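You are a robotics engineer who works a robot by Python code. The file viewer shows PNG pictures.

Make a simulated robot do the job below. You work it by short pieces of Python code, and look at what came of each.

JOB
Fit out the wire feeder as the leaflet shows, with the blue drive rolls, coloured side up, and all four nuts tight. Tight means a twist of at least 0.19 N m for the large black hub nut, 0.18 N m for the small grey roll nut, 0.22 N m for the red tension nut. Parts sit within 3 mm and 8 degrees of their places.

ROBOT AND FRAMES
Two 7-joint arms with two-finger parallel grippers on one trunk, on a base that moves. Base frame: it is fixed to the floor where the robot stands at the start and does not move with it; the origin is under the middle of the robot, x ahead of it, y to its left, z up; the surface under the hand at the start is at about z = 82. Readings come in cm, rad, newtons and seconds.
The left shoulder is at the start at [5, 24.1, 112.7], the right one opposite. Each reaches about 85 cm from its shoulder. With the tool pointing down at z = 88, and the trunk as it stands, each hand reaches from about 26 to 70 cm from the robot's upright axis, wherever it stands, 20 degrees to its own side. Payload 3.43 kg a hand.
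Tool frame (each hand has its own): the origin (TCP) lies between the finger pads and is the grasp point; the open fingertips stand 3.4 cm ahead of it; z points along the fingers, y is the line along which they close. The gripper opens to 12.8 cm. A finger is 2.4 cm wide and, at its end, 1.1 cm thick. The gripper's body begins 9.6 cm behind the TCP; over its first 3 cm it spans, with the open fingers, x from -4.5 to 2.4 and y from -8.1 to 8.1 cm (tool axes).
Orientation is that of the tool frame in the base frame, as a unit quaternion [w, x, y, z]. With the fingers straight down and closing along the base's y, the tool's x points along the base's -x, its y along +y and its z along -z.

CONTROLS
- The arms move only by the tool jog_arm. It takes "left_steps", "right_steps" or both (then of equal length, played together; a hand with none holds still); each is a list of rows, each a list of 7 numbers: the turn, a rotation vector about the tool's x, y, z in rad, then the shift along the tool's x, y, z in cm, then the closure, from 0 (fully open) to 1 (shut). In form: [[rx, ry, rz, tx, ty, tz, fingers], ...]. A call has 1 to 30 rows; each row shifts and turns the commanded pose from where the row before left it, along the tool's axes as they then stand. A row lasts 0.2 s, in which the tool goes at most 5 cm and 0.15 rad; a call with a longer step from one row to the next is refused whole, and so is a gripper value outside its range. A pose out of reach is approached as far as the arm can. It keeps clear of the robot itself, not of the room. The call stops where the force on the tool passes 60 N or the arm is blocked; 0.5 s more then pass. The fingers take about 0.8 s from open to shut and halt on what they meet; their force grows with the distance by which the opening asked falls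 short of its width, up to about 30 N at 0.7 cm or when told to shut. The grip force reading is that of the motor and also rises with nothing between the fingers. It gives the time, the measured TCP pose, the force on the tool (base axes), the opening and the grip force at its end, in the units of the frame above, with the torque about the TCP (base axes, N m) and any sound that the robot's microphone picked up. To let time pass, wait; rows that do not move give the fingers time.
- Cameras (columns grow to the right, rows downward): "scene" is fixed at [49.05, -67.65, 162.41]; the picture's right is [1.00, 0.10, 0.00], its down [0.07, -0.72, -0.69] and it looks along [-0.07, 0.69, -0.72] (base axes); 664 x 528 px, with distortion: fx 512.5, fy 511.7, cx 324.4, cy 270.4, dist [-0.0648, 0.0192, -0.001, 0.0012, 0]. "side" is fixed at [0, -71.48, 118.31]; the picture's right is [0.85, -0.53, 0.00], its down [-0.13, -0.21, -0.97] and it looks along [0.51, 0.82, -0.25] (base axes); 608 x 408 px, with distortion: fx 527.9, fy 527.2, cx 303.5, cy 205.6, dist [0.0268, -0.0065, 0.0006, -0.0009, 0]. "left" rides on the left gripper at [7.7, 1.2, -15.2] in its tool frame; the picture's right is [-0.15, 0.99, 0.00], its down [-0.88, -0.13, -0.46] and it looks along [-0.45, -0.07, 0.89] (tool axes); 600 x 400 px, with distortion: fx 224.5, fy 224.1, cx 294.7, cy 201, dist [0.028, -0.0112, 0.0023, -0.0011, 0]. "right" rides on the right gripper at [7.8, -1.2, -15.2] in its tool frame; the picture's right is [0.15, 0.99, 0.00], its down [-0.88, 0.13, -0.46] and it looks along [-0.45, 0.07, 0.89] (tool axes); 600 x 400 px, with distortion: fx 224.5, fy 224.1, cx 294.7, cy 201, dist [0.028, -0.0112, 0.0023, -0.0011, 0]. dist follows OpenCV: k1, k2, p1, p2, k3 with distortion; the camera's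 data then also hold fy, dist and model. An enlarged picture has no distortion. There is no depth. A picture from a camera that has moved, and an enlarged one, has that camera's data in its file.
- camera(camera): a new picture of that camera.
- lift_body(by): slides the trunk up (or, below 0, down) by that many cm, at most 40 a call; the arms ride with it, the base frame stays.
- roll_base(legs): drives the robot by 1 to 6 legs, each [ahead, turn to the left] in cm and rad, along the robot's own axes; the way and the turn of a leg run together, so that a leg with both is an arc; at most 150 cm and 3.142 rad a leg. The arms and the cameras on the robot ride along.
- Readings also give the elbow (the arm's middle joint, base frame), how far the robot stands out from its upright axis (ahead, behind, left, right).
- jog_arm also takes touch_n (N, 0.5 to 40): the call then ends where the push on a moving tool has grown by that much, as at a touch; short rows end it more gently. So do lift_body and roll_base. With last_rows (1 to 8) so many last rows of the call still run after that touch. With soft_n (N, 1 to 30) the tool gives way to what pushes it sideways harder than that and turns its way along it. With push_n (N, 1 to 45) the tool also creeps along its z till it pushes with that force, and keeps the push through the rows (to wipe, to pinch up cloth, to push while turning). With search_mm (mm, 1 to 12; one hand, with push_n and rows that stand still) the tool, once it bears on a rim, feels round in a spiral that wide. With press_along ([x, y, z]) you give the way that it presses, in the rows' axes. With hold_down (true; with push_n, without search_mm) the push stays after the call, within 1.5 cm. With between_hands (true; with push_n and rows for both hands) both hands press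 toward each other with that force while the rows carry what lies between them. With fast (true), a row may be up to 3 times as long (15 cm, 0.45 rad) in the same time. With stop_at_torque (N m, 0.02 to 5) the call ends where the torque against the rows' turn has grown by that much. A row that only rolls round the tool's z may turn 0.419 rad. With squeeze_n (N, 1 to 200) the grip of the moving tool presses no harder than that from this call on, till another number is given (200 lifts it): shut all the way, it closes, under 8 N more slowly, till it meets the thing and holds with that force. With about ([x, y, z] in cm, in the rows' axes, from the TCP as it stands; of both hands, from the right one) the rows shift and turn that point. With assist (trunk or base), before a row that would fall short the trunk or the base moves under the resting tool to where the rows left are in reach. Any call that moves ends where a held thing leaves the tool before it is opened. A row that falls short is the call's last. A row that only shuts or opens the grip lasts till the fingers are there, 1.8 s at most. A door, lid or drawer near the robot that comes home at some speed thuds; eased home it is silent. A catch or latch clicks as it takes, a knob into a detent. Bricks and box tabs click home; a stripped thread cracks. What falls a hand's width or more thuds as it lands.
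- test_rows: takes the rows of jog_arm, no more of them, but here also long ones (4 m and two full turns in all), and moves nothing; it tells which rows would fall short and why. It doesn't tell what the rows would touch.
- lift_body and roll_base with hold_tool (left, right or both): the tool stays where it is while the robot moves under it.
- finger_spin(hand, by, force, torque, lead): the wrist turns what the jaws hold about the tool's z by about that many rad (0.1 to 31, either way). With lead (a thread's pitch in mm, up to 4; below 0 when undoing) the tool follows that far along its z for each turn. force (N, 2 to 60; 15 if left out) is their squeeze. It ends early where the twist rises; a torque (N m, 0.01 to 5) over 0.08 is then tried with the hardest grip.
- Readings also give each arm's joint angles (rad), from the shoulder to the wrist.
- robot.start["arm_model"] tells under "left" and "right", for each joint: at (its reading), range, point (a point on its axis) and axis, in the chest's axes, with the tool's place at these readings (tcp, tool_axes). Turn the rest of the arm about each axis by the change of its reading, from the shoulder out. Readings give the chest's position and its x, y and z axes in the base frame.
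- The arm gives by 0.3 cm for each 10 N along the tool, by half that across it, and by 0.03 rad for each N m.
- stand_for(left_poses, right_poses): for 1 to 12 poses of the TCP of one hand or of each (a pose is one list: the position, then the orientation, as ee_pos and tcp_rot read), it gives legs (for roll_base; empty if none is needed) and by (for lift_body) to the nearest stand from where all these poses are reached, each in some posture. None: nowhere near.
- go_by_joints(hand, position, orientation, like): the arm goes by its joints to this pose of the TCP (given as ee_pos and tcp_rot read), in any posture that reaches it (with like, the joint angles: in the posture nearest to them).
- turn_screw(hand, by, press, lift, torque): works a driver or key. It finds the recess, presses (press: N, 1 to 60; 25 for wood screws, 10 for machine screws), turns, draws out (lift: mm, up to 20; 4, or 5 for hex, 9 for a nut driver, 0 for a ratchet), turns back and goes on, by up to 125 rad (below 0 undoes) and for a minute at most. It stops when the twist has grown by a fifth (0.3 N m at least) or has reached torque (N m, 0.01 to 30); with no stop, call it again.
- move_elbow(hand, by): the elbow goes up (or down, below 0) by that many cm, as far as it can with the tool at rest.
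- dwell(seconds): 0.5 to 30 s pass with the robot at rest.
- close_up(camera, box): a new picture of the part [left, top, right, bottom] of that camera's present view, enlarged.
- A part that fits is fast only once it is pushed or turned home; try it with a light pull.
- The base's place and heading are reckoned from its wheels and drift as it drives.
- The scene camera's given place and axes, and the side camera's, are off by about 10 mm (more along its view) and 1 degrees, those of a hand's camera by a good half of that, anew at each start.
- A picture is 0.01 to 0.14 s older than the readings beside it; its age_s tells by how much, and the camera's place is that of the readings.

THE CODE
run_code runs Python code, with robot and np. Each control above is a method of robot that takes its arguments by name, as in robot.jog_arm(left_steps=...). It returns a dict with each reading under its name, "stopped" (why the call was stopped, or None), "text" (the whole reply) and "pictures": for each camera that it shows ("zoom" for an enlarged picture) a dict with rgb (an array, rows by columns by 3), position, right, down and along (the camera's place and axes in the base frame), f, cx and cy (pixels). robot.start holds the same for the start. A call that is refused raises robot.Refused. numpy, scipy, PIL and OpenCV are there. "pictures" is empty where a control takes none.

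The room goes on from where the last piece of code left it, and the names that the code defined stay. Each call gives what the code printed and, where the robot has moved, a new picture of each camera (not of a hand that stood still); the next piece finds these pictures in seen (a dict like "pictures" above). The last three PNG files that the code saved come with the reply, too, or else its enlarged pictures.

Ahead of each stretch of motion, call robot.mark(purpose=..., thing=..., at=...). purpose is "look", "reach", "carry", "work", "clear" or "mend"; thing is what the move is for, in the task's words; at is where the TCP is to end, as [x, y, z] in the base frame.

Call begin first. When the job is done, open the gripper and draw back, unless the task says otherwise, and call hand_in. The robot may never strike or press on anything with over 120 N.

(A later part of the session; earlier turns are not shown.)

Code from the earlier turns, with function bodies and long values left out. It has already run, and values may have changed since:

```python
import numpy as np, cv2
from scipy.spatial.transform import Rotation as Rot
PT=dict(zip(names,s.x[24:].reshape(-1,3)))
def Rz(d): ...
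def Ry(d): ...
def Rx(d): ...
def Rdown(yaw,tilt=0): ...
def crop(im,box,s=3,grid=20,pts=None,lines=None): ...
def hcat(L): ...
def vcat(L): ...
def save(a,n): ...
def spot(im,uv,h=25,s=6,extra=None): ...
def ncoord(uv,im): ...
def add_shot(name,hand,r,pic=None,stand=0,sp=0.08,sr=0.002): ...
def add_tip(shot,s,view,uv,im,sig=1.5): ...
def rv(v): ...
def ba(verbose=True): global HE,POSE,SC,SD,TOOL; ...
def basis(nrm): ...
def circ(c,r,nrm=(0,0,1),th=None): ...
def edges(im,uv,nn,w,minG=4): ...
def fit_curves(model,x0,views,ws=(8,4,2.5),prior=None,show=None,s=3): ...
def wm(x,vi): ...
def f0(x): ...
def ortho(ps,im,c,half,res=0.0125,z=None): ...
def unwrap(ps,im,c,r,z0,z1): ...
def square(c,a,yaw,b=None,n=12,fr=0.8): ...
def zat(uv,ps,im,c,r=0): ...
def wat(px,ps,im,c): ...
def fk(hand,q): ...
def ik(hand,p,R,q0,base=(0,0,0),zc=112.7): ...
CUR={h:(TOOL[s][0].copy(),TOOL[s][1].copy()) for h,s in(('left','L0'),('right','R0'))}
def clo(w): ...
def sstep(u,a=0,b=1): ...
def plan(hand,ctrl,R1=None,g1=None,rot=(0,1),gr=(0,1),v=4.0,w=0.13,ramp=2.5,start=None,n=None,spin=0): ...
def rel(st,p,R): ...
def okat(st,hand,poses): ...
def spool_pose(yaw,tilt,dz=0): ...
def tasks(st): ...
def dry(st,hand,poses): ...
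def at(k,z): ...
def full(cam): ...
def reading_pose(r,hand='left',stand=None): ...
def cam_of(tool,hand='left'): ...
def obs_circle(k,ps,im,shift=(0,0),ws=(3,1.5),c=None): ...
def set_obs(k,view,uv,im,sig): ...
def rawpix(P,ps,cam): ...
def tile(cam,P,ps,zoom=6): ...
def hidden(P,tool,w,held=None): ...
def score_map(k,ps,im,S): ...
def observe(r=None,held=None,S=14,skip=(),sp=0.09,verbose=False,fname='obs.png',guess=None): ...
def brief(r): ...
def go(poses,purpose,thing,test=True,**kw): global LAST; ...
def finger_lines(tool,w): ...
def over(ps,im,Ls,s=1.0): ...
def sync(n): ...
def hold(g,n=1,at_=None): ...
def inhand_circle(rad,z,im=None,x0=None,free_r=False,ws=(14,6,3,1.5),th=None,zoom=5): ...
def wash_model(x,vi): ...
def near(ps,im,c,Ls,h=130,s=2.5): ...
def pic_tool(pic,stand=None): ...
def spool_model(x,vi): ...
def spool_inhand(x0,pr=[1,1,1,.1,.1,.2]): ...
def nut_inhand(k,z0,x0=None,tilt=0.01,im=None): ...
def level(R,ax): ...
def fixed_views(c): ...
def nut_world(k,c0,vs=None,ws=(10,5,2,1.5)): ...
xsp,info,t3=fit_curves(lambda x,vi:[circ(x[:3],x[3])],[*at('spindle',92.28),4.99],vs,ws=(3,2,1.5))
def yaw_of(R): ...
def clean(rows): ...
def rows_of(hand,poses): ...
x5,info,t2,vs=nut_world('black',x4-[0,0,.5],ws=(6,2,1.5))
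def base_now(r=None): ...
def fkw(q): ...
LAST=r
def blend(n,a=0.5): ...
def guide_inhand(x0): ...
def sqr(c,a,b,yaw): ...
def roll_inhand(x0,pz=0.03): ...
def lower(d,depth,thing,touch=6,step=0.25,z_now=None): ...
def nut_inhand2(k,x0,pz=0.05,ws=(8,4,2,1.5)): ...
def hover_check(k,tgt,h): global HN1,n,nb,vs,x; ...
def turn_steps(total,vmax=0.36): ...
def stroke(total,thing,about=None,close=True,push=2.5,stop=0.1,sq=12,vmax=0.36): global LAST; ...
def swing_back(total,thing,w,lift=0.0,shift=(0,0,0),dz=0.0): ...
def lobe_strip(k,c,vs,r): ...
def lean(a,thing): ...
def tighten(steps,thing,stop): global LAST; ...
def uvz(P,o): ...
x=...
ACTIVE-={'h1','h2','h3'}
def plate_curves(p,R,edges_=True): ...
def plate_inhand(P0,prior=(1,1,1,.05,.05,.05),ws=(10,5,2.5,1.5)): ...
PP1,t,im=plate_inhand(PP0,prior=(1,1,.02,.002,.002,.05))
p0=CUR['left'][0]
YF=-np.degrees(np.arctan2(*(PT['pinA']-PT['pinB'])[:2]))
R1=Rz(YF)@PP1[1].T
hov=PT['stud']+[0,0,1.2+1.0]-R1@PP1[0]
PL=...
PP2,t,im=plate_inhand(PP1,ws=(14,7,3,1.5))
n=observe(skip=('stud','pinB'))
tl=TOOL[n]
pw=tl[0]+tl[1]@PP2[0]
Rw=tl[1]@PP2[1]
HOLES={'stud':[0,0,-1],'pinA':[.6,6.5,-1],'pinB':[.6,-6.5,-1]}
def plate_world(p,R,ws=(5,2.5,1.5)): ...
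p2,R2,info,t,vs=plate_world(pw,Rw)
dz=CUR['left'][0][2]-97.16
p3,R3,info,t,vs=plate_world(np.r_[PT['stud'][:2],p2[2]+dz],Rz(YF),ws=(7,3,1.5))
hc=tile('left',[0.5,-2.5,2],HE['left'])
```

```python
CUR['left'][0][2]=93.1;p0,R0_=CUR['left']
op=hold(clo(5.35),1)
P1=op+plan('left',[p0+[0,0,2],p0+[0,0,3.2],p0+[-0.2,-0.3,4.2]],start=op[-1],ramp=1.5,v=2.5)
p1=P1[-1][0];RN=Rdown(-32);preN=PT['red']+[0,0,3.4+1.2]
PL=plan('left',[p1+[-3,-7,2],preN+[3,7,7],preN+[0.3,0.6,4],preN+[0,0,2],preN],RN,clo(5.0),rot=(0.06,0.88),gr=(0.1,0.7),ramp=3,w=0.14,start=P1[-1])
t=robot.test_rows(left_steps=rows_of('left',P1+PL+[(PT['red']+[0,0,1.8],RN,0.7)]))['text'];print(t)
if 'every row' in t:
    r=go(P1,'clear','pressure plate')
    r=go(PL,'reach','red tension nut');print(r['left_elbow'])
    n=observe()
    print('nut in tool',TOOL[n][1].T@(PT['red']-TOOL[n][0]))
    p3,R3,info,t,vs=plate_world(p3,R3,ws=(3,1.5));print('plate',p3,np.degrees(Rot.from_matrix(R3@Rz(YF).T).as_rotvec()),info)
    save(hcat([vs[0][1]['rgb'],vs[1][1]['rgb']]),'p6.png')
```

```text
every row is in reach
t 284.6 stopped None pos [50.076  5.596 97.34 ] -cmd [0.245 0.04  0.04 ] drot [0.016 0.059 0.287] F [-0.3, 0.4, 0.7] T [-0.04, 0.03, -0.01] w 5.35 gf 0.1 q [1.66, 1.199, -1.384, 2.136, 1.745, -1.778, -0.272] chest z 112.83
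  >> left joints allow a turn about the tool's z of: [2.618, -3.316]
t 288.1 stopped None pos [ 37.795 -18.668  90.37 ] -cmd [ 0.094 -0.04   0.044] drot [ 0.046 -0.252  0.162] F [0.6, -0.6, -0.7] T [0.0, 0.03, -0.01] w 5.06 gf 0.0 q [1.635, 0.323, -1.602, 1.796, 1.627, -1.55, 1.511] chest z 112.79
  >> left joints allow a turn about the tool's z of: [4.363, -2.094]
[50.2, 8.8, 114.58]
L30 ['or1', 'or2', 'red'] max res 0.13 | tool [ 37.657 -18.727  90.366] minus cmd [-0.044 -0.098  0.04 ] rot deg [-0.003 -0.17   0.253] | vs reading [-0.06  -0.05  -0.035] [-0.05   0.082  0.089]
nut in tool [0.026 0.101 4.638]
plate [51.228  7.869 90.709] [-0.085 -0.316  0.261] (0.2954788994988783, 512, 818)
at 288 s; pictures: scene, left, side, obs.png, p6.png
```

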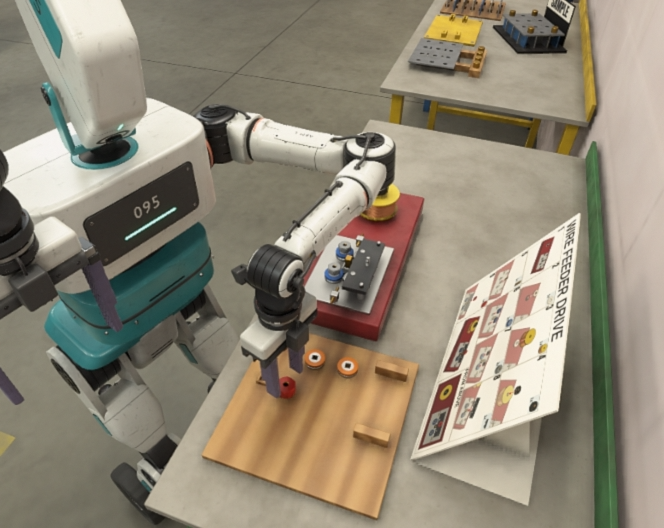

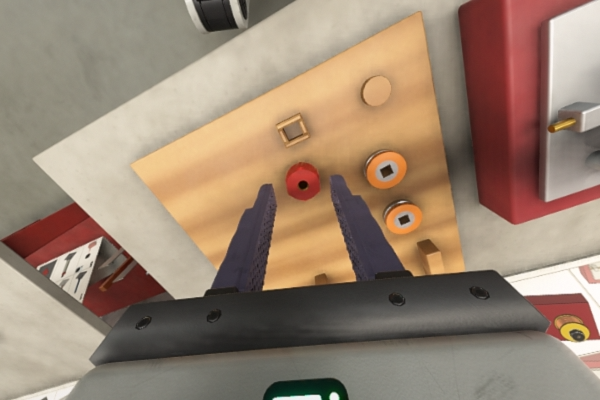

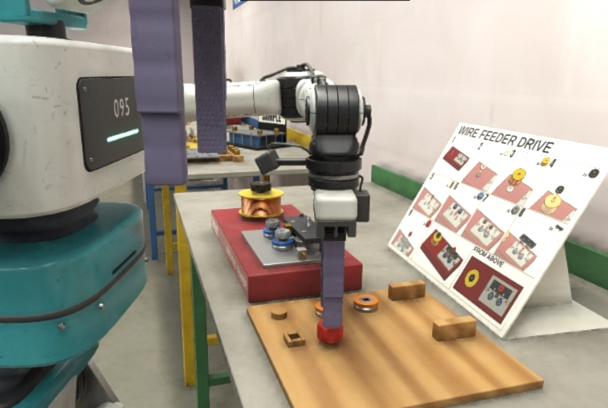

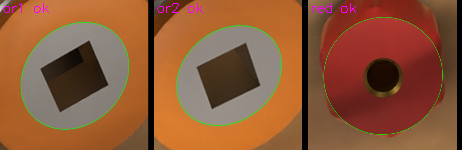

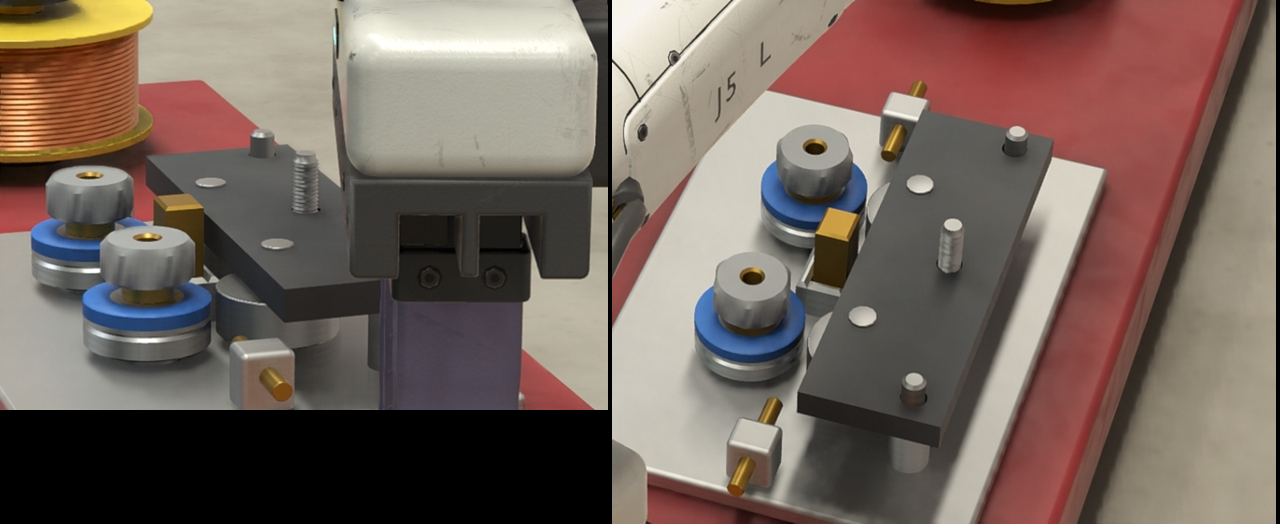

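```python
blend(n,0.4)
g=PT['red']+[0,0,1.85]
PL=plan('left',[g+[0,0,1.2],g],RN,clo(4.5),v=1.4,ramp=1.5)
r=go(PL+hold(1.0,1,PL[-1]),'reach','red tension nut',squeeze_n=12)
ACTIVE.discard('red')
n=observe(held=(1.8,1.8,4.4))
e=TOOL[n][1].T@(PT['red']-TOOL[n][0]);AXN=TOOL[n][1].T@[0,0,-1.];print('expected',e,AXN)
HN,info,t,im=nut_inhand2('red',[e[0],0,e[2]]);print(HN,info);save(hcat([im['rgb'],t]),'n1.png')
assert abs(r['left_gripper_width']-3.45)<0.2 and info[1]>40 and abs(HN[0])<0.3
blend(n,0.7);p0=CUR['left'][0]
R1=Rdown(66)
hov=PT['stud']+[0.04,-0.04,0.55+2.6]-R1@HN
PL=plan('left',[p0+[0,0,5],p0+[1,2,11],p0+[7,13,14.5],hov+[-1.5,-3,4],hov+[0,0,3],hov+[0,0,1.5],hov],R1,rot=(.1,.9),ramp=3.5,w=0.14)
r=go(PL,'carry','red tension nut')
hover_check('red','stud',2.6)
```

```text
t 290.2 stopped None pos [ 37.923 -18.622  87.52 ] -cmd [ 0.221  0.006 -0.058] drot [0.127 0.44  0.165] F [-0.5, -0.2, -0.2] T [-0.02, -0.02, 0.0] w 3.45 gf 10.2 q [1.583, 0.326, -1.634, 1.791, 1.576, -1.51, 1.504] chest z 112.79
  >> left joints allow a turn about the tool's z of: [4.363, -1.396]
L31 ['or1', 'or2'] max res 0.06 | tool [ 37.748 -18.667  87.567] minus cmd [ 0.046 -0.04  -0.011] rot deg [0.127 0.429 0.234] | vs reading [0.003 0.033 0.   ] [ 0.    -0.012  0.068]
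expected [0.046 0.013 1.839] [-0.008  0.002  1.   ]
[0.076 0.004 1.763] (0.13639057264654128, 67, 73)
t 294.4 stopped None pos [51.503  7.979 97.51 ] -cmd [0.174 0.039 0.079] drot [ 0.221 -0.13  -0.181] F [-0.3, -0.2, -0.4] T [0.01, 0.0, 0.01] w 3.45 gf 10.4 q [1.81, 1.278, -1.548, 2.115, 1.759, -1.751, 2.599] chest z 112.95
  >> left joints allow a turn about the tool's z of: [5.585, -0.349]
L32 ['nut2', 'pinA', 'pinB'] max res 0.06 | tool [51.444  8.008 97.51 ] minus cmd [0.115 0.068 0.079] rot deg [ 0.182 -0.103 -0.137] | vs reading [-0.001  0.011 -0.017] [-0.039  0.027  0.043]
[0.075 0.005 1.764] nut bottom [51.416  7.956 93.146] target [51.254  7.914 92.519]
fixed cams [51.415  7.974 95.69 ] (0.29285114320996786, 129, 146)
at 294 s; pictures: scene, left, side, n1.png, obs.png, n2.png
```

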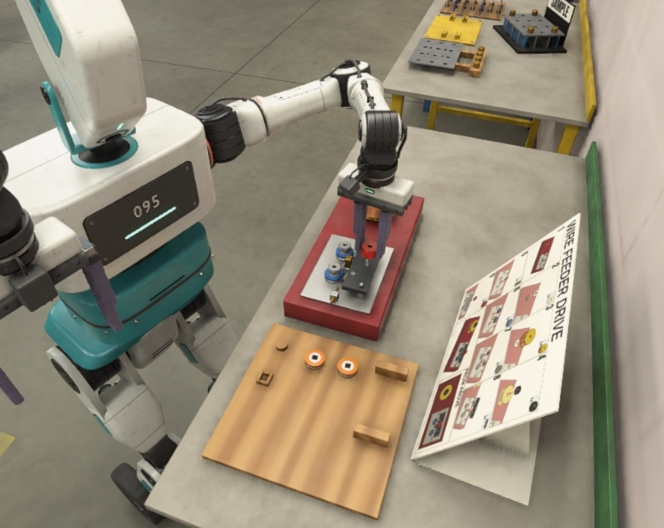

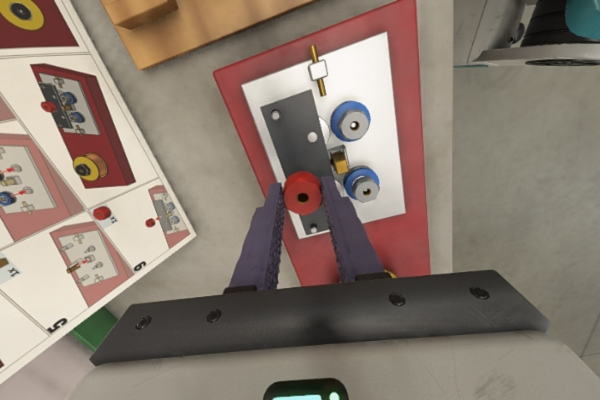

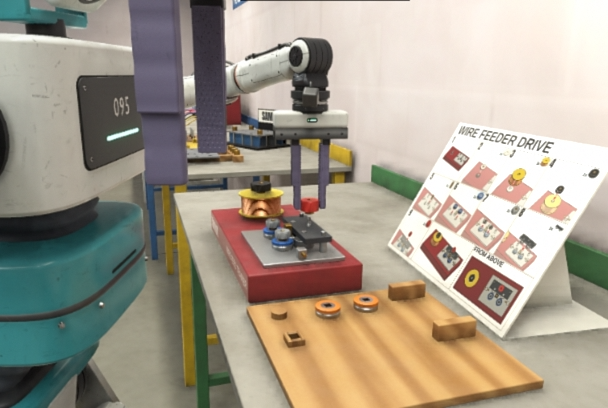

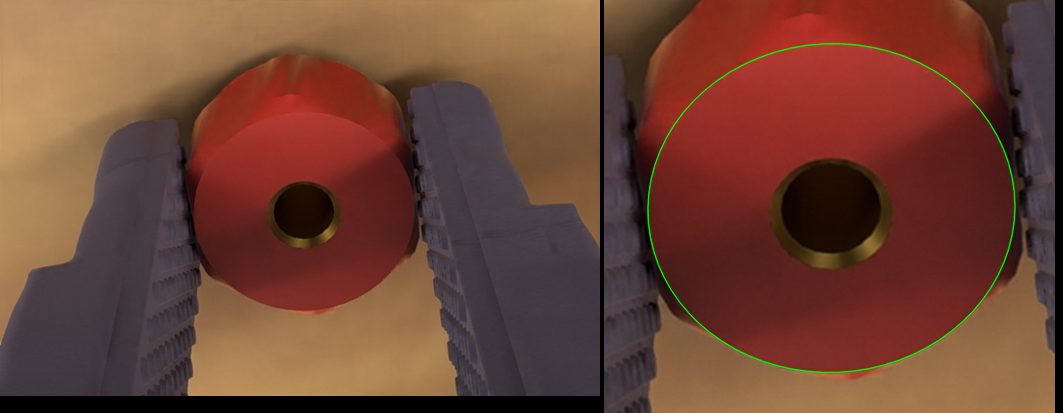

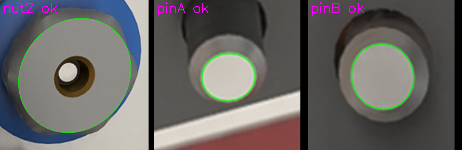

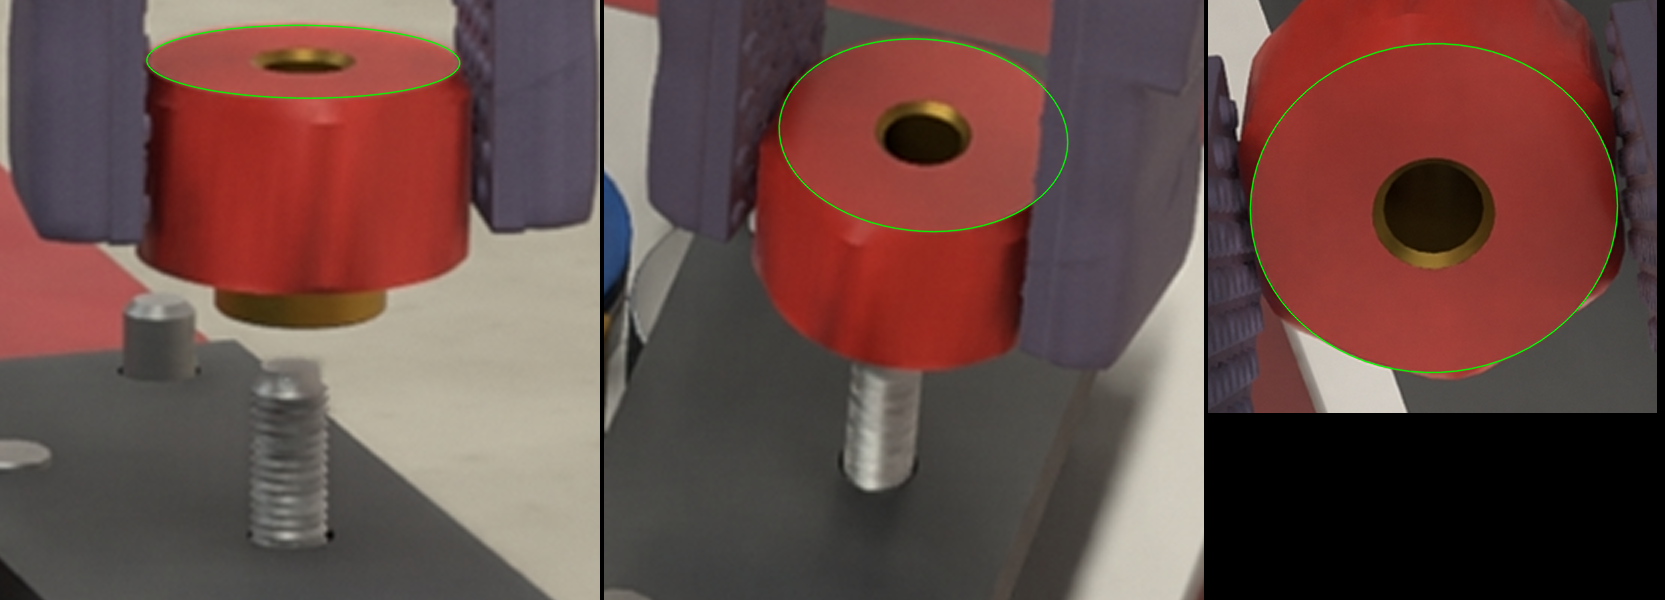

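```python
r=lower(0.7*(PT['stud']-(nb+x)/2),2.4,'red tension nut',touch=3.5,step=0.2,z_now=97.48)
ACTIVE.discard('stud')
x,info,t2,vs=nut_world('red',at('stud',CUR['left'][0][2]-1.83),ws=(6,3,1.5));print('fixed cams',x,info)
HN1,info,t,im=nut_inhand2('red',HN,0.01,ws=(4,2,1.5));print(HN1)
save(hcat([near(*vs[0],x-[0,0,1.5],[circ(x,1.6)],100,3),near(*vs[1],x-[0,0,1.5],[circ(x,1.6)],100,3),t]),'n3.png')
```

```text
t 296.5 stopped stopped in row 8 (left hand): the force on the tool changed by as much as was asked; the commanded pose now lies on the row's line, as far along as the tool got pos [51.342  7.842 96.24 ] -cmd [ 0.014 -0.098  1.16 ] drot [ 0.317 -0.068 -0.18 ] F [0.9, 2.6, -1.4] T [0.08, 0.03, 0.01] w 3.45 gf 10.7 q [1.85, 1.276, -1.632, 2.128, 1.745, -1.707, 2.606] chest z 112.7
  >> left joints allow a turn about the tool's z of: [5.585, -0.349]
  >> stopped in row 8 (left hand): the force on the tool changed by as much as was asked; the commanded pose now lies on the row's line, as far along as the tool got
fixed cams [51.246  7.821 94.404] (0.384846392191462, 127, 146)
[0.076 0.005 1.762]
at 297 s; pictures: scene, left, side, n3.png
```

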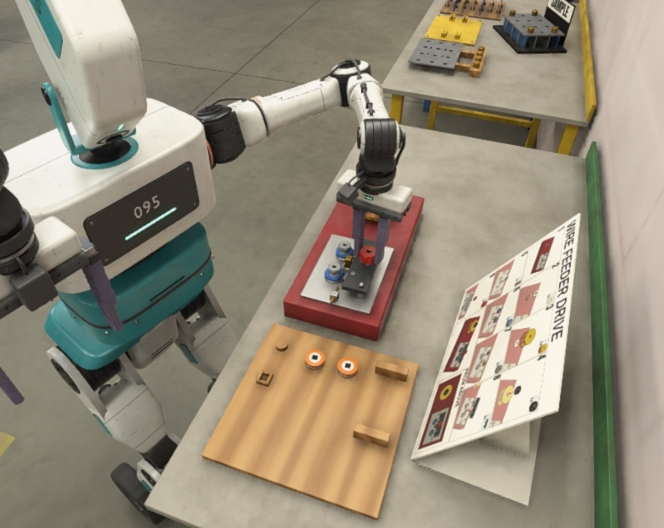

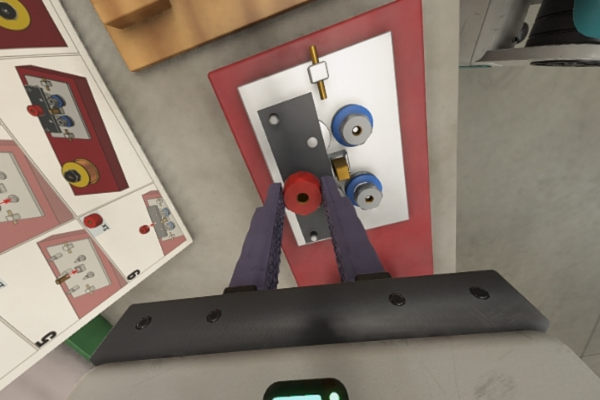

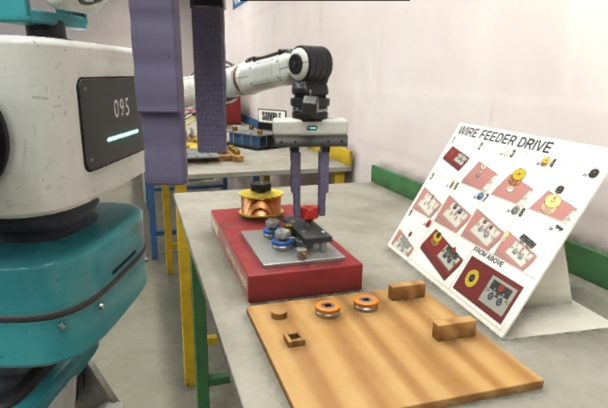

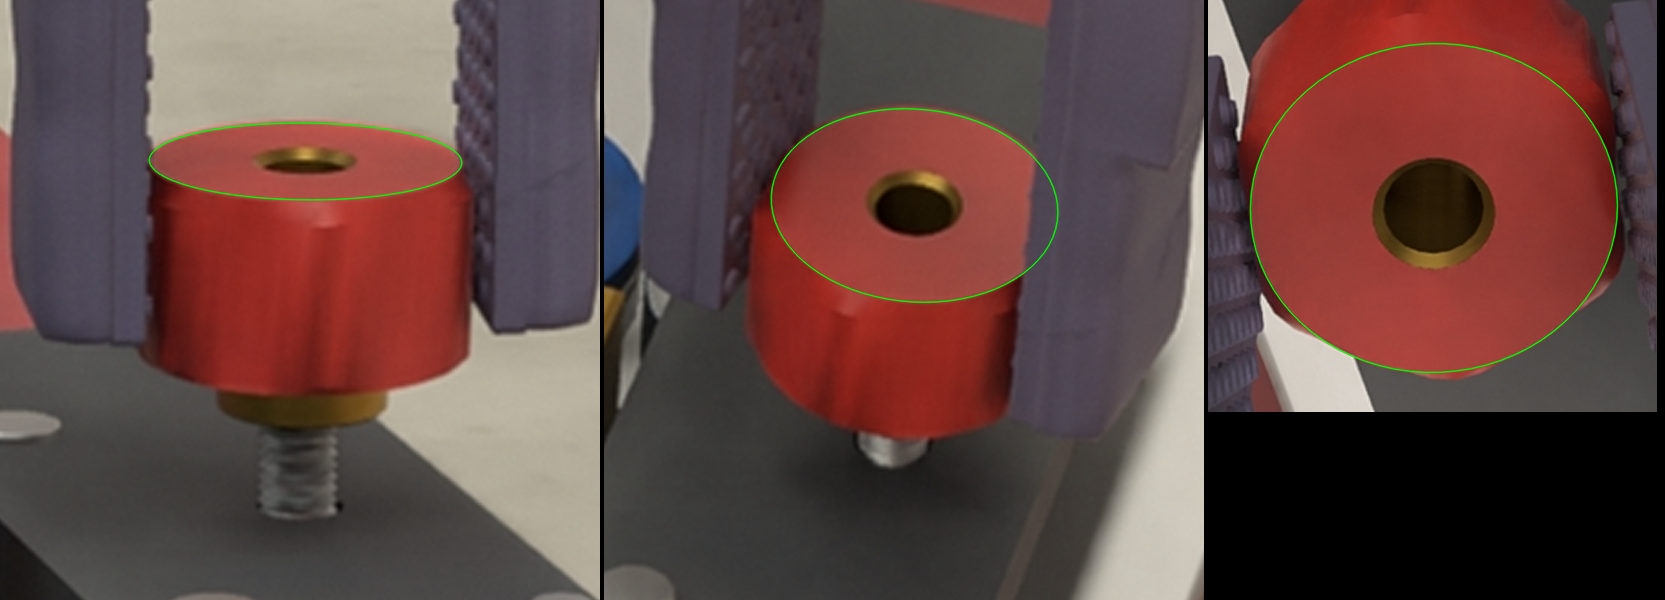

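```python
r=lower(np.array([0.015,0.09]),1.05,'red tension nut',touch=3.5,step=0.15,z_now=94.404+1.78)
x,info,t2,vs=nut_world('red',at('stud',CUR['left'][0][2]-1.83),ws=(6,3,1.5));print('fixed cams',x,info)
HN1,info,t,im=nut_inhand2('red',HN,0.01,ws=(4,2,1.5));print(HN1)
save(hcat([near(*vs[0],x-[0,0,1.5],[circ(x,1.6)],100,3),near(*vs[1],x-[0,0,1.5],[circ(x,1.6)],100,3),t]),'n3.png')
```

```text
t 298.2 stopped stopped in row 6 (left hand): the force on the tool changed by as much as was asked; the commanded pose now lies on the row's line, as far along as the tool got pos [51.393  8.022 95.66 ] -cmd [0.064 0.082 0.526] drot [ 0.062 -0.096 -0.18 ] F [0.2, 0.5, 0.0] T [0.0, 0.05, -0.01] w 3.45 gf 11.0 q [1.836, 1.285, -1.635, 2.135, 1.733, -1.693, 2.601] chest z 112.7
  >> left joints allow a turn about the tool's z of: [5.585, -0.349]
  >> stopped in row 6 (left hand): the force on the tool changed by as much as was asked; the commanded pose now lies on the row's line, as far along as the tool got
fixed cams [51.25   7.923 93.812] (0.13204034545847343, 127, 146)
[0.059 0.005 1.797]
at 298 s; pictures: scene, left, side, n3.png
```

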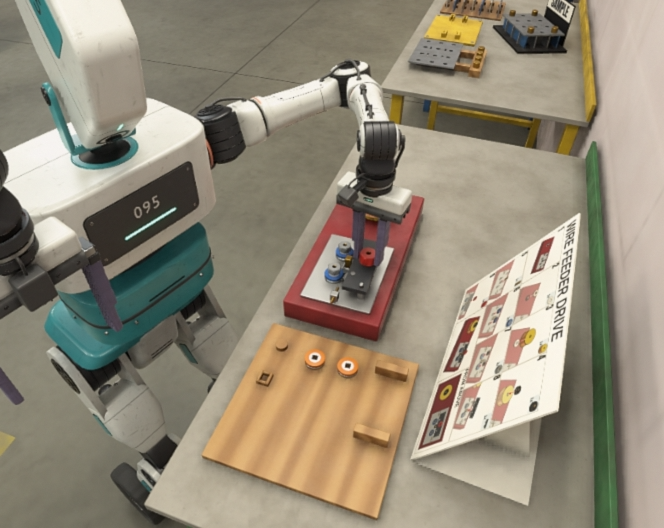

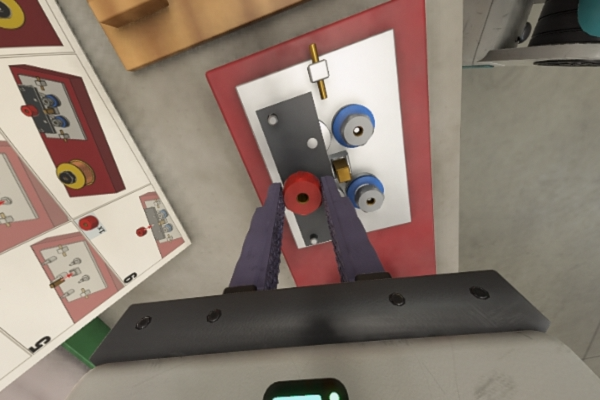

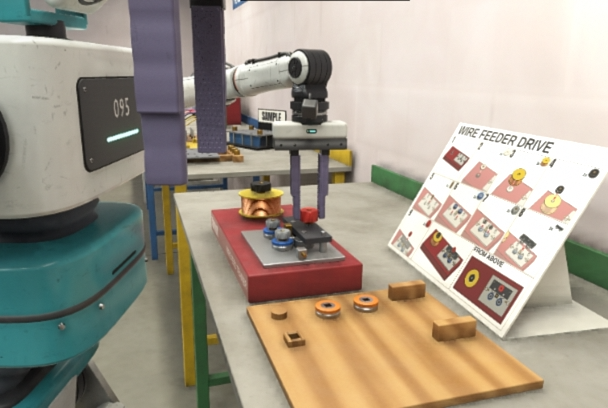

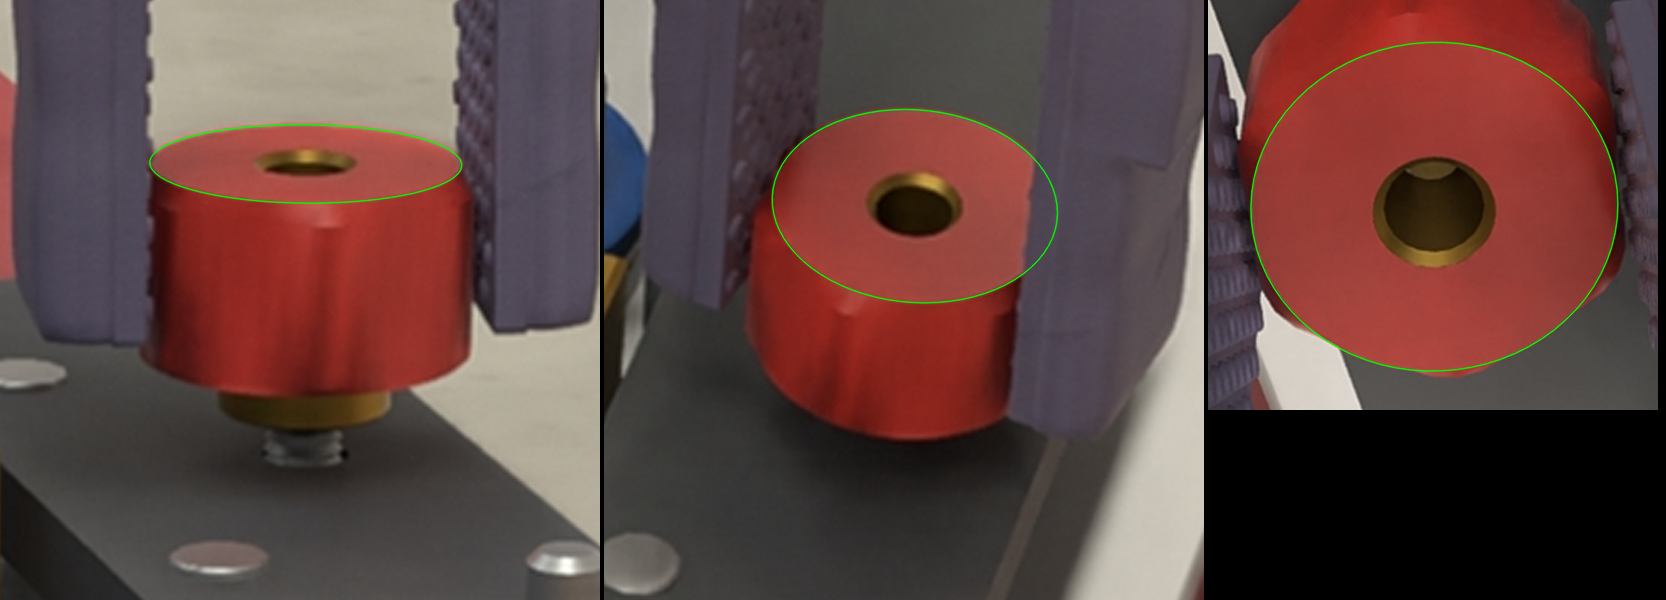

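```python
CUR['left'][0][2]=93.812+1.8
r,TURN=stroke(5.25,'red tension nut',about=HN1,close=False,push=3.5,vmax=0.32)
x,info,t2,vs=nut_world('red',x-[0,0,.1],ws=(3,2,1.5));print('fixed cams',x,info)
HN1,info,t,im=nut_inhand2('red',HN1,0.05,ws=(4,2,1.5));print(HN1)
save(hcat([near(*vs[0],x-[0,0,1.5],[circ(x,1.6)],100,3),near(*vs[1],x-[0,0,1.5],[circ(x,1.6)],100,3),t]),'n3.png')
```

```text
t 302.4 stopped None pos [51.273  7.973 95.48 ] -cmd [0.003 0.033 0.048] drot [-0.102  0.053 -0.48 ] F [0.1, 0.5, 2.6] T [0.04, -0.03, 0.03] w 3.45 gf 10.3 q [1.522, 1.278, -1.286, 2.136, 1.689, -1.778, -2.642] chest z 112.7
  >> left joints allow a turn about the tool's z of: [0.349, -5.585]
turned 5.25 yaw now 125.19715755631779 elbow [46.11, 37.26, 112.67]
fixed cams [51.253  7.922 93.711] (0.08966990993101664, 78, 146)
[0.064 0.005 1.794]
at 302 s; pictures: scene, left, side, n3.png
```

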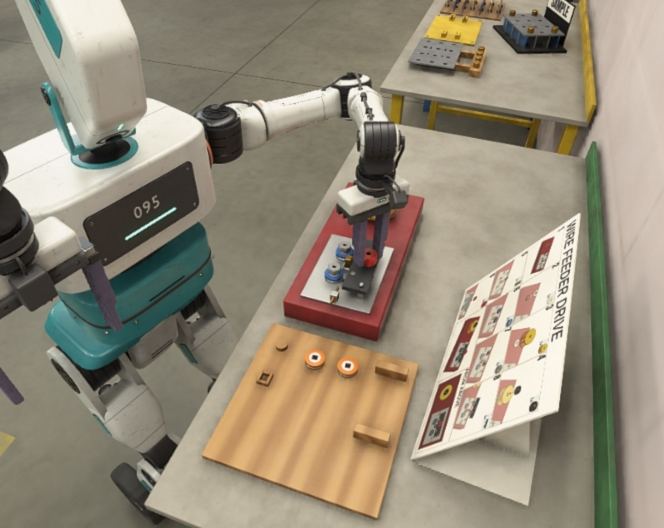

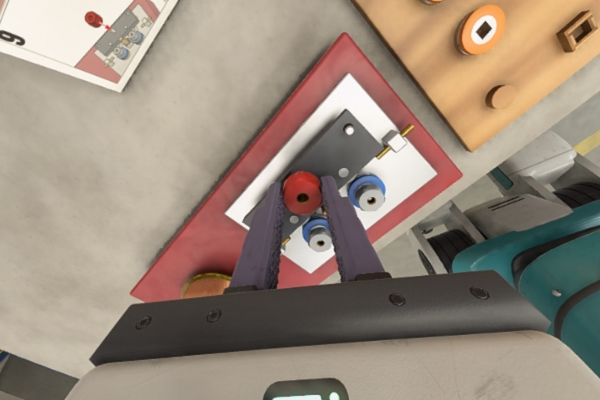

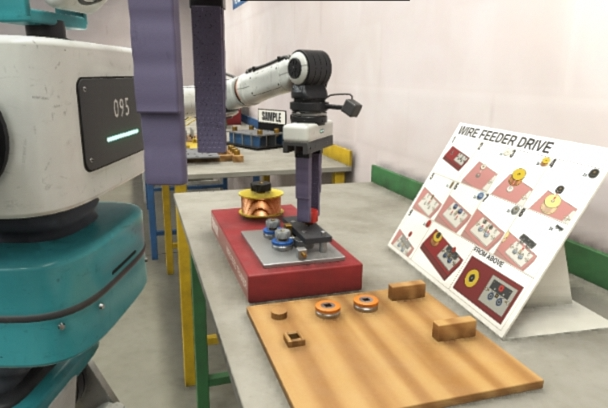

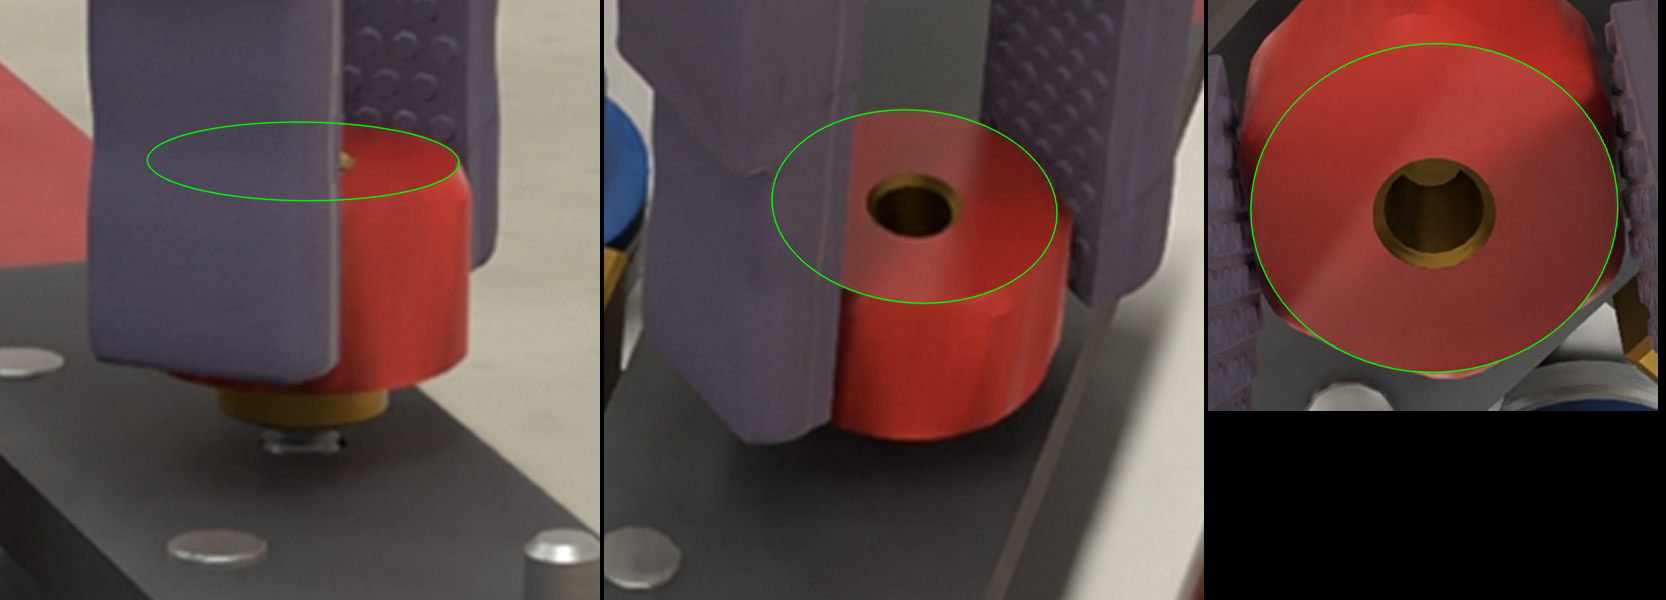

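```python
for i in range(3):
    sh=CUR['left'][1]@[0.06,0,0] if i==0 else [0,0,0]
    r=swing_back(5.25,'red tension nut',4.4,0.0,sh,0.08)
    HN1,info,t,im=nut_inhand2('red',[0,0,1.8],0.3);print('open',HN1,info)
    assert np.hypot(*HN1[:2])<0.2 and abs(HN1[2]-1.8)<0.3 and r['left_elbow'][2]>105.5
    r,d=stroke(5.25,'red tension nut');TURN+=d
    x,info,t2,vs=nut_world('red',x-[0,0,.1],ws=(3,2,1.5));print('fixed cams',x,info,'total',TURN)
    if r['stopped'] or r['left_elbow'][2]<105.5: break
HN1,info,t,im=nut_inhand2('red',HN1,0.1,ws=(4,2,1.5));print(HN1)
save(hcat([near(*vs[0],x-[0,0,1.5],[circ(x,1.6)],100,2.2),near(*vs[1],x-[0,0,1.5],[circ(x,1.6)],100,2.2),t]),'n3.png')
```

```text
t 306.8 stopped None pos [51.342  7.802 95.54 ] -cmd [ 0.038 -0.088  0.028] drot [ 0.317 -0.068 -0.18 ] F [0.4, 0.6, 0.0] T [0.0, -0.01, 0.02] w 4.42 gf 0.2 q [1.585, 1.274, -1.365, 2.135, 1.691, -1.758, 2.618] chest z 112.83
  >> left joints allow a turn about the tool's z of: [5.585, -0.349]
open [-0.086  0.052  1.717] (0.11406992159383361, 61, 73)
t 311.8 stopped None pos [51.342  7.692 95.37 ] -cmd [ 0.037 -0.198  0.028] drot [-0.     0.    -0.224] F [-0.1, 0.4, 3.2] T [-0.03, 0.05, 0.05] w 3.42 gf 11.4 q [1.342, 1.257, -1.091, 2.135, 1.651, -1.826, -2.637] chest z 112.83
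  >> left joints allow a turn about the tool's z of: [0.349, -5.585]
turned 5.25 yaw now 125.19715755631779 elbow [46.49, 36.7, 111.21]
fixed cams [51.251  7.924 93.608] (0.08375121040233624, 72, 146) total 10.5
t 316.1 stopped None pos [51.312  7.812 95.38 ] -cmd [ 0.008 -0.078 -0.042] drot [ 0.062 -0.096  0.17 ] F [0.4, 0.4, 0.6] T [-0.01, 0.04, 0.04] w 4.42 gf 0.0 q [1.401, 1.258, -1.154, 2.136, 1.662, -1.817, 2.628] chest z 112.58
  >> left joints allow a turn about the tool's z of: [5.585, -0.349]
open [-0.096  0.029  1.732] (0.12711665497766272, 62, 73)
t 321.1 stopped None pos [51.432  7.812 95.31 ] -cmd [ 0.128 -0.078 -0.042] drot [ 0.097 -0.309 -0.325] F [0.3, 0.5, 3.2] T [0.03, 0.01, 0.04] w 3.41 gf 10.9 q [1.215, 1.227, -0.941, 2.138, 1.623, -1.881, -2.628] chest z 112.58
  >> left joints allow a turn about the tool's z of: [0.349, -5.585]
turned 5.25 yaw now 125.19715755631779 elbow [46.82, 36.17, 109.54]
fixed cams [51.25   7.921 93.505] (0.07042610161413324, 72, 146) total 15.75
t 325.1 stopped None pos [51.361  7.662 95.3  ] -cmd [ 0.057 -0.228 -0.132] drot [ 0.317 -0.068  0.17 ] F [0.3, -0.9, 0.1] T [0.02, 0.0, -0.01] w 4.37 gf 0.1 q [1.274, 1.234, -1.005, 2.135, 1.639, -1.866, 2.632] chest z 112.7
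  >> left joints allow a turn about the tool's z of: [5.585, -0.349]
open [-0.129  0.052  1.758] (0.1197120697717255, 63, 73)
t 330.4 stopped None pos [51.412  7.902 95.21 ] -cmd [ 0.108  0.012 -0.132] drot [ 0.15  -0.208 -0.224] F [4.0, 0.0, 2.8] T [0.03, 0.04, 0.04] w 3.42 gf 11.9 q [1.131, 1.204, -0.841, 2.138, 1.604, -1.92, -2.623] chest z 112.7
  >> left joints allow a turn about the tool's z of: [0.349, -5.585]
turned 5.25 yaw now 125.19715755631779 elbow [46.73, 36.09, 108.41]
fixed cams [51.252  7.925 93.399] (0.06906622266473751, 72, 146) total 21.0
[-0.093 -0.002  1.728]
at 330 s; pictures: scene, left, side, n3.png
```

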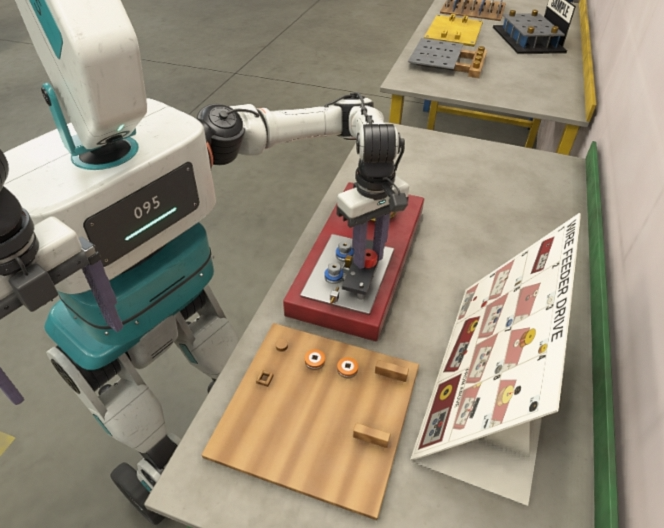

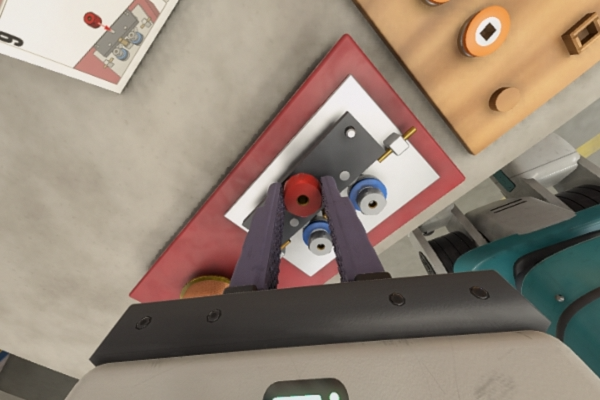

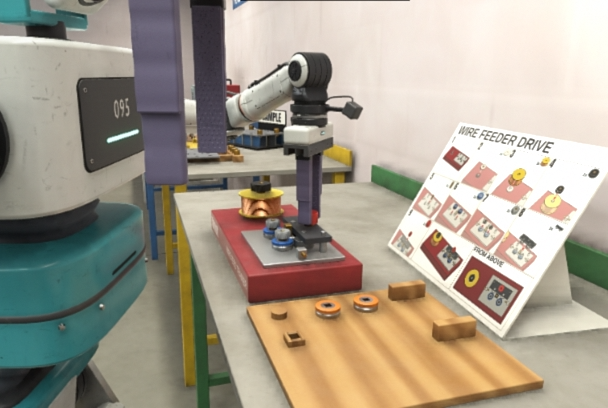

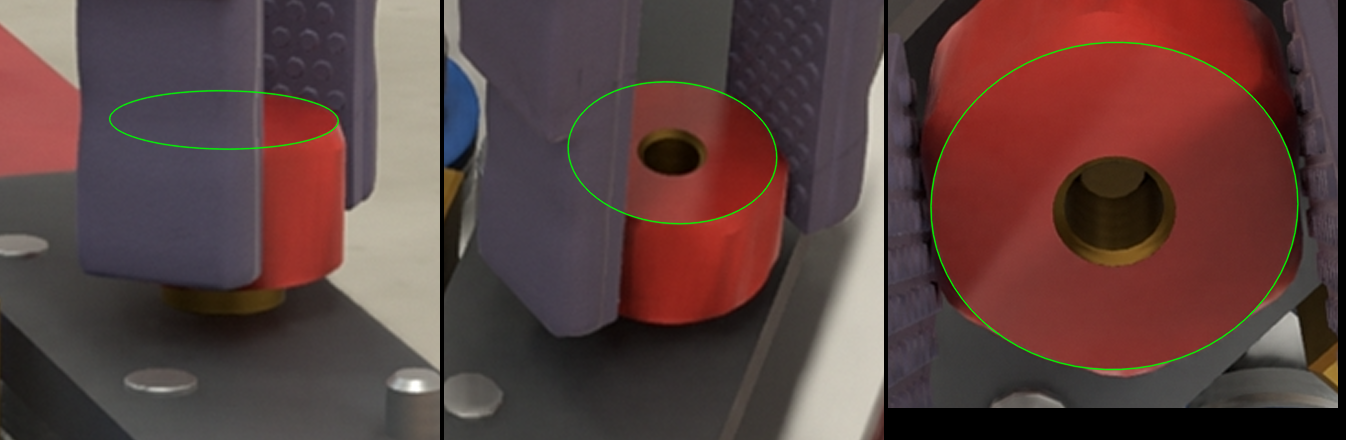

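```python
CUR['left'][0][2]=93.399+1.73
r=swing_back(5.25,'red tension nut',4.4,0.0,[0.02,0.06,0],0.08)
HN1,info,t,im=nut_inhand2('red',[0,0,1.8],0.3);print('open',HN1,info);T=[t]
assert np.hypot(*HN1[:2])<0.2 and abs(HN1[2]-1.8)<0.3
r,d=tighten([0.12,0.3]+[0.38]*7+[0.25,0.15,0.1]+[0.075]*17,'red tension nut',0.34);TURN+=d
x,info,t2,vs=nut_world('red',x-[0,0,.09],ws=(3,2,1.5));print('fixed cams',x,info,'total',TURN)
HN1,info,t,im=nut_inhand2('red',HN1,0.1,ws=(4,2,1.5));print(HN1)
save(hcat([near(*vs[0],x-[0,0,1.5],[circ(x,1.6)],100,2.2),near(*vs[1],x-[0,0,1.5],[circ(x,1.6)],100,2.2)]+T+[t]),'n3.png')
```

```text
t 335.0 stopped None pos [51.393  7.942 95.2  ] -cmd [ 0.068 -0.008 -0.009] drot [-0.    0.   -0.18] F [0.4, 0.2, 0.2] T [0.0, -0.01, -0.02] w 4.4 gf 0.1 q [1.215, 1.229, -0.941, 2.135, 1.628, -1.88, 2.621] chest z 112.67
  >> left joints allow a turn about the tool's z of: [5.585, -0.349]
open [-0.017  0.029  1.71 ] (0.1306123032106049, 64, 73)
t 341.2 stopped stopped in row 25 (left hand): the torque grew by the amount asked; the commanded pose is now the measured one pos [51.392  7.812 95.11 ] -cmd [ 0.068 -0.138 -0.099] drot [-0.122 -0.106  0.   ] F [0.2, 0.4, -0.3] T [-0.26, 0.12, -0.18] w 3.35 gf 30.0 q [1.192, 1.225, -0.913, 2.136, 1.625, -1.888, -1.805] chest z 112.39
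  >> left joints allow a turn about the tool's z of: [1.222, -4.712]
  >> stopped in row 25 (left hand): the torque grew by the amount asked; the commanded pose is now the measured one
turned 4.42806701718791 yaw 172.2904485140494
fixed cams [51.248  7.923 93.31 ] (0.20119680243879684, 49, 146) total 25.42806701718791
[-0.037  0.007  1.699]
at 341 s; pictures: scene, left, side, n3.png
```

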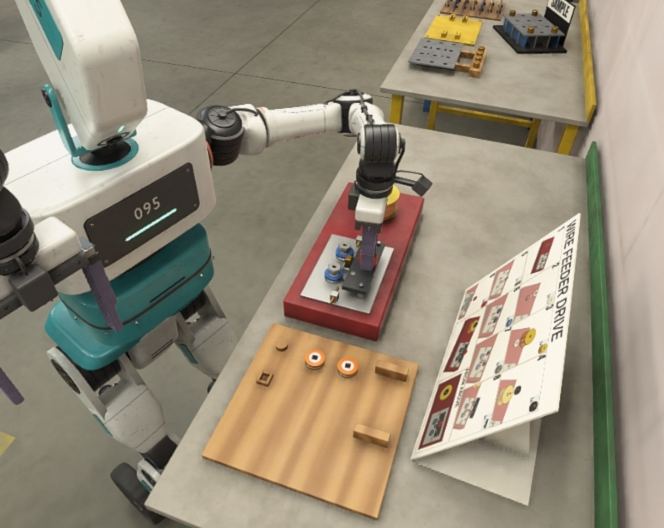

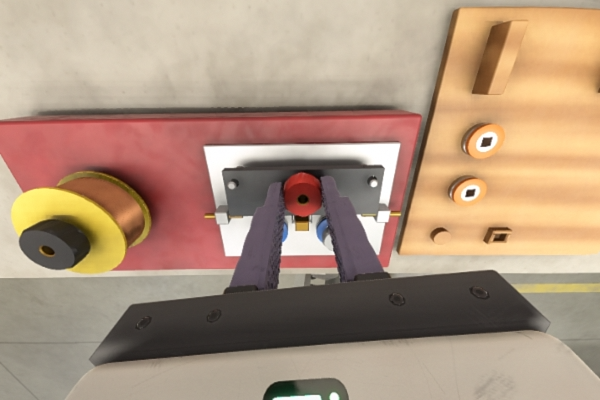

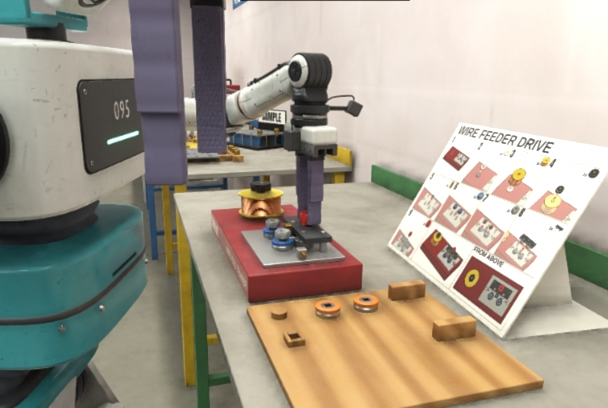

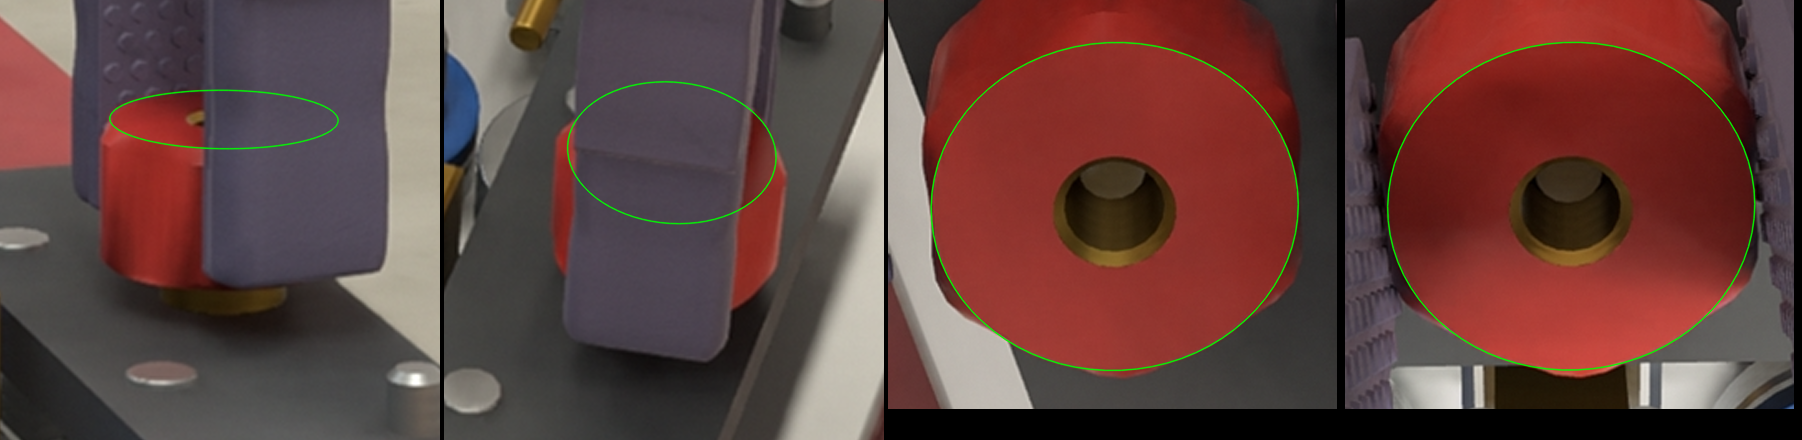

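```python
r=lean(0.045,'red tension nut')
xb,info,t2,vb=nut_world('black',x5,ws=(3,2,1.5));print('black',xb,info)
ps=cam_of(reading_pose(LAST));hb=tile('left',xb,ps,4)
xsp,info,t3=fit_curves(lambda x,vi:[circ(x[:3],x[3])],xsp,vb,ws=(3,2,1.5));print('spool',xsp,info)
save(vcat([np.clip(lobe_strip('black',xb,vb,2.35)*2.2,0,255).astype(np.uint8),hcat([near(*vb[0],xb-[0,0,1.5],[],80,4),hb['rgb']])]),'b1.png')
```

```text
t 342.4 stopped None pos [51.392  7.812 95.11 ] -cmd [ 0.068 -0.138 -0.099] drot [ 0.114 -0.011  0.856] F [-0.6, 0.4, 0.3] T [0.08, -0.07, 0.43] w 3.35 gf 30.1 q [1.192, 1.225, -0.911, 2.135, 1.625, -1.892, -1.833] chest z 112.38
  >> left joints allow a turn about the tool's z of: [1.047, -4.712]
black [53.102 30.584 94.664] (0.1788353899041938, 75, 146)
spool [53.172 30.651 92.385  5.01 ] (0.2461265043457524, 85, 146)
at 342 s; pictures: scene, side, b1.png
```

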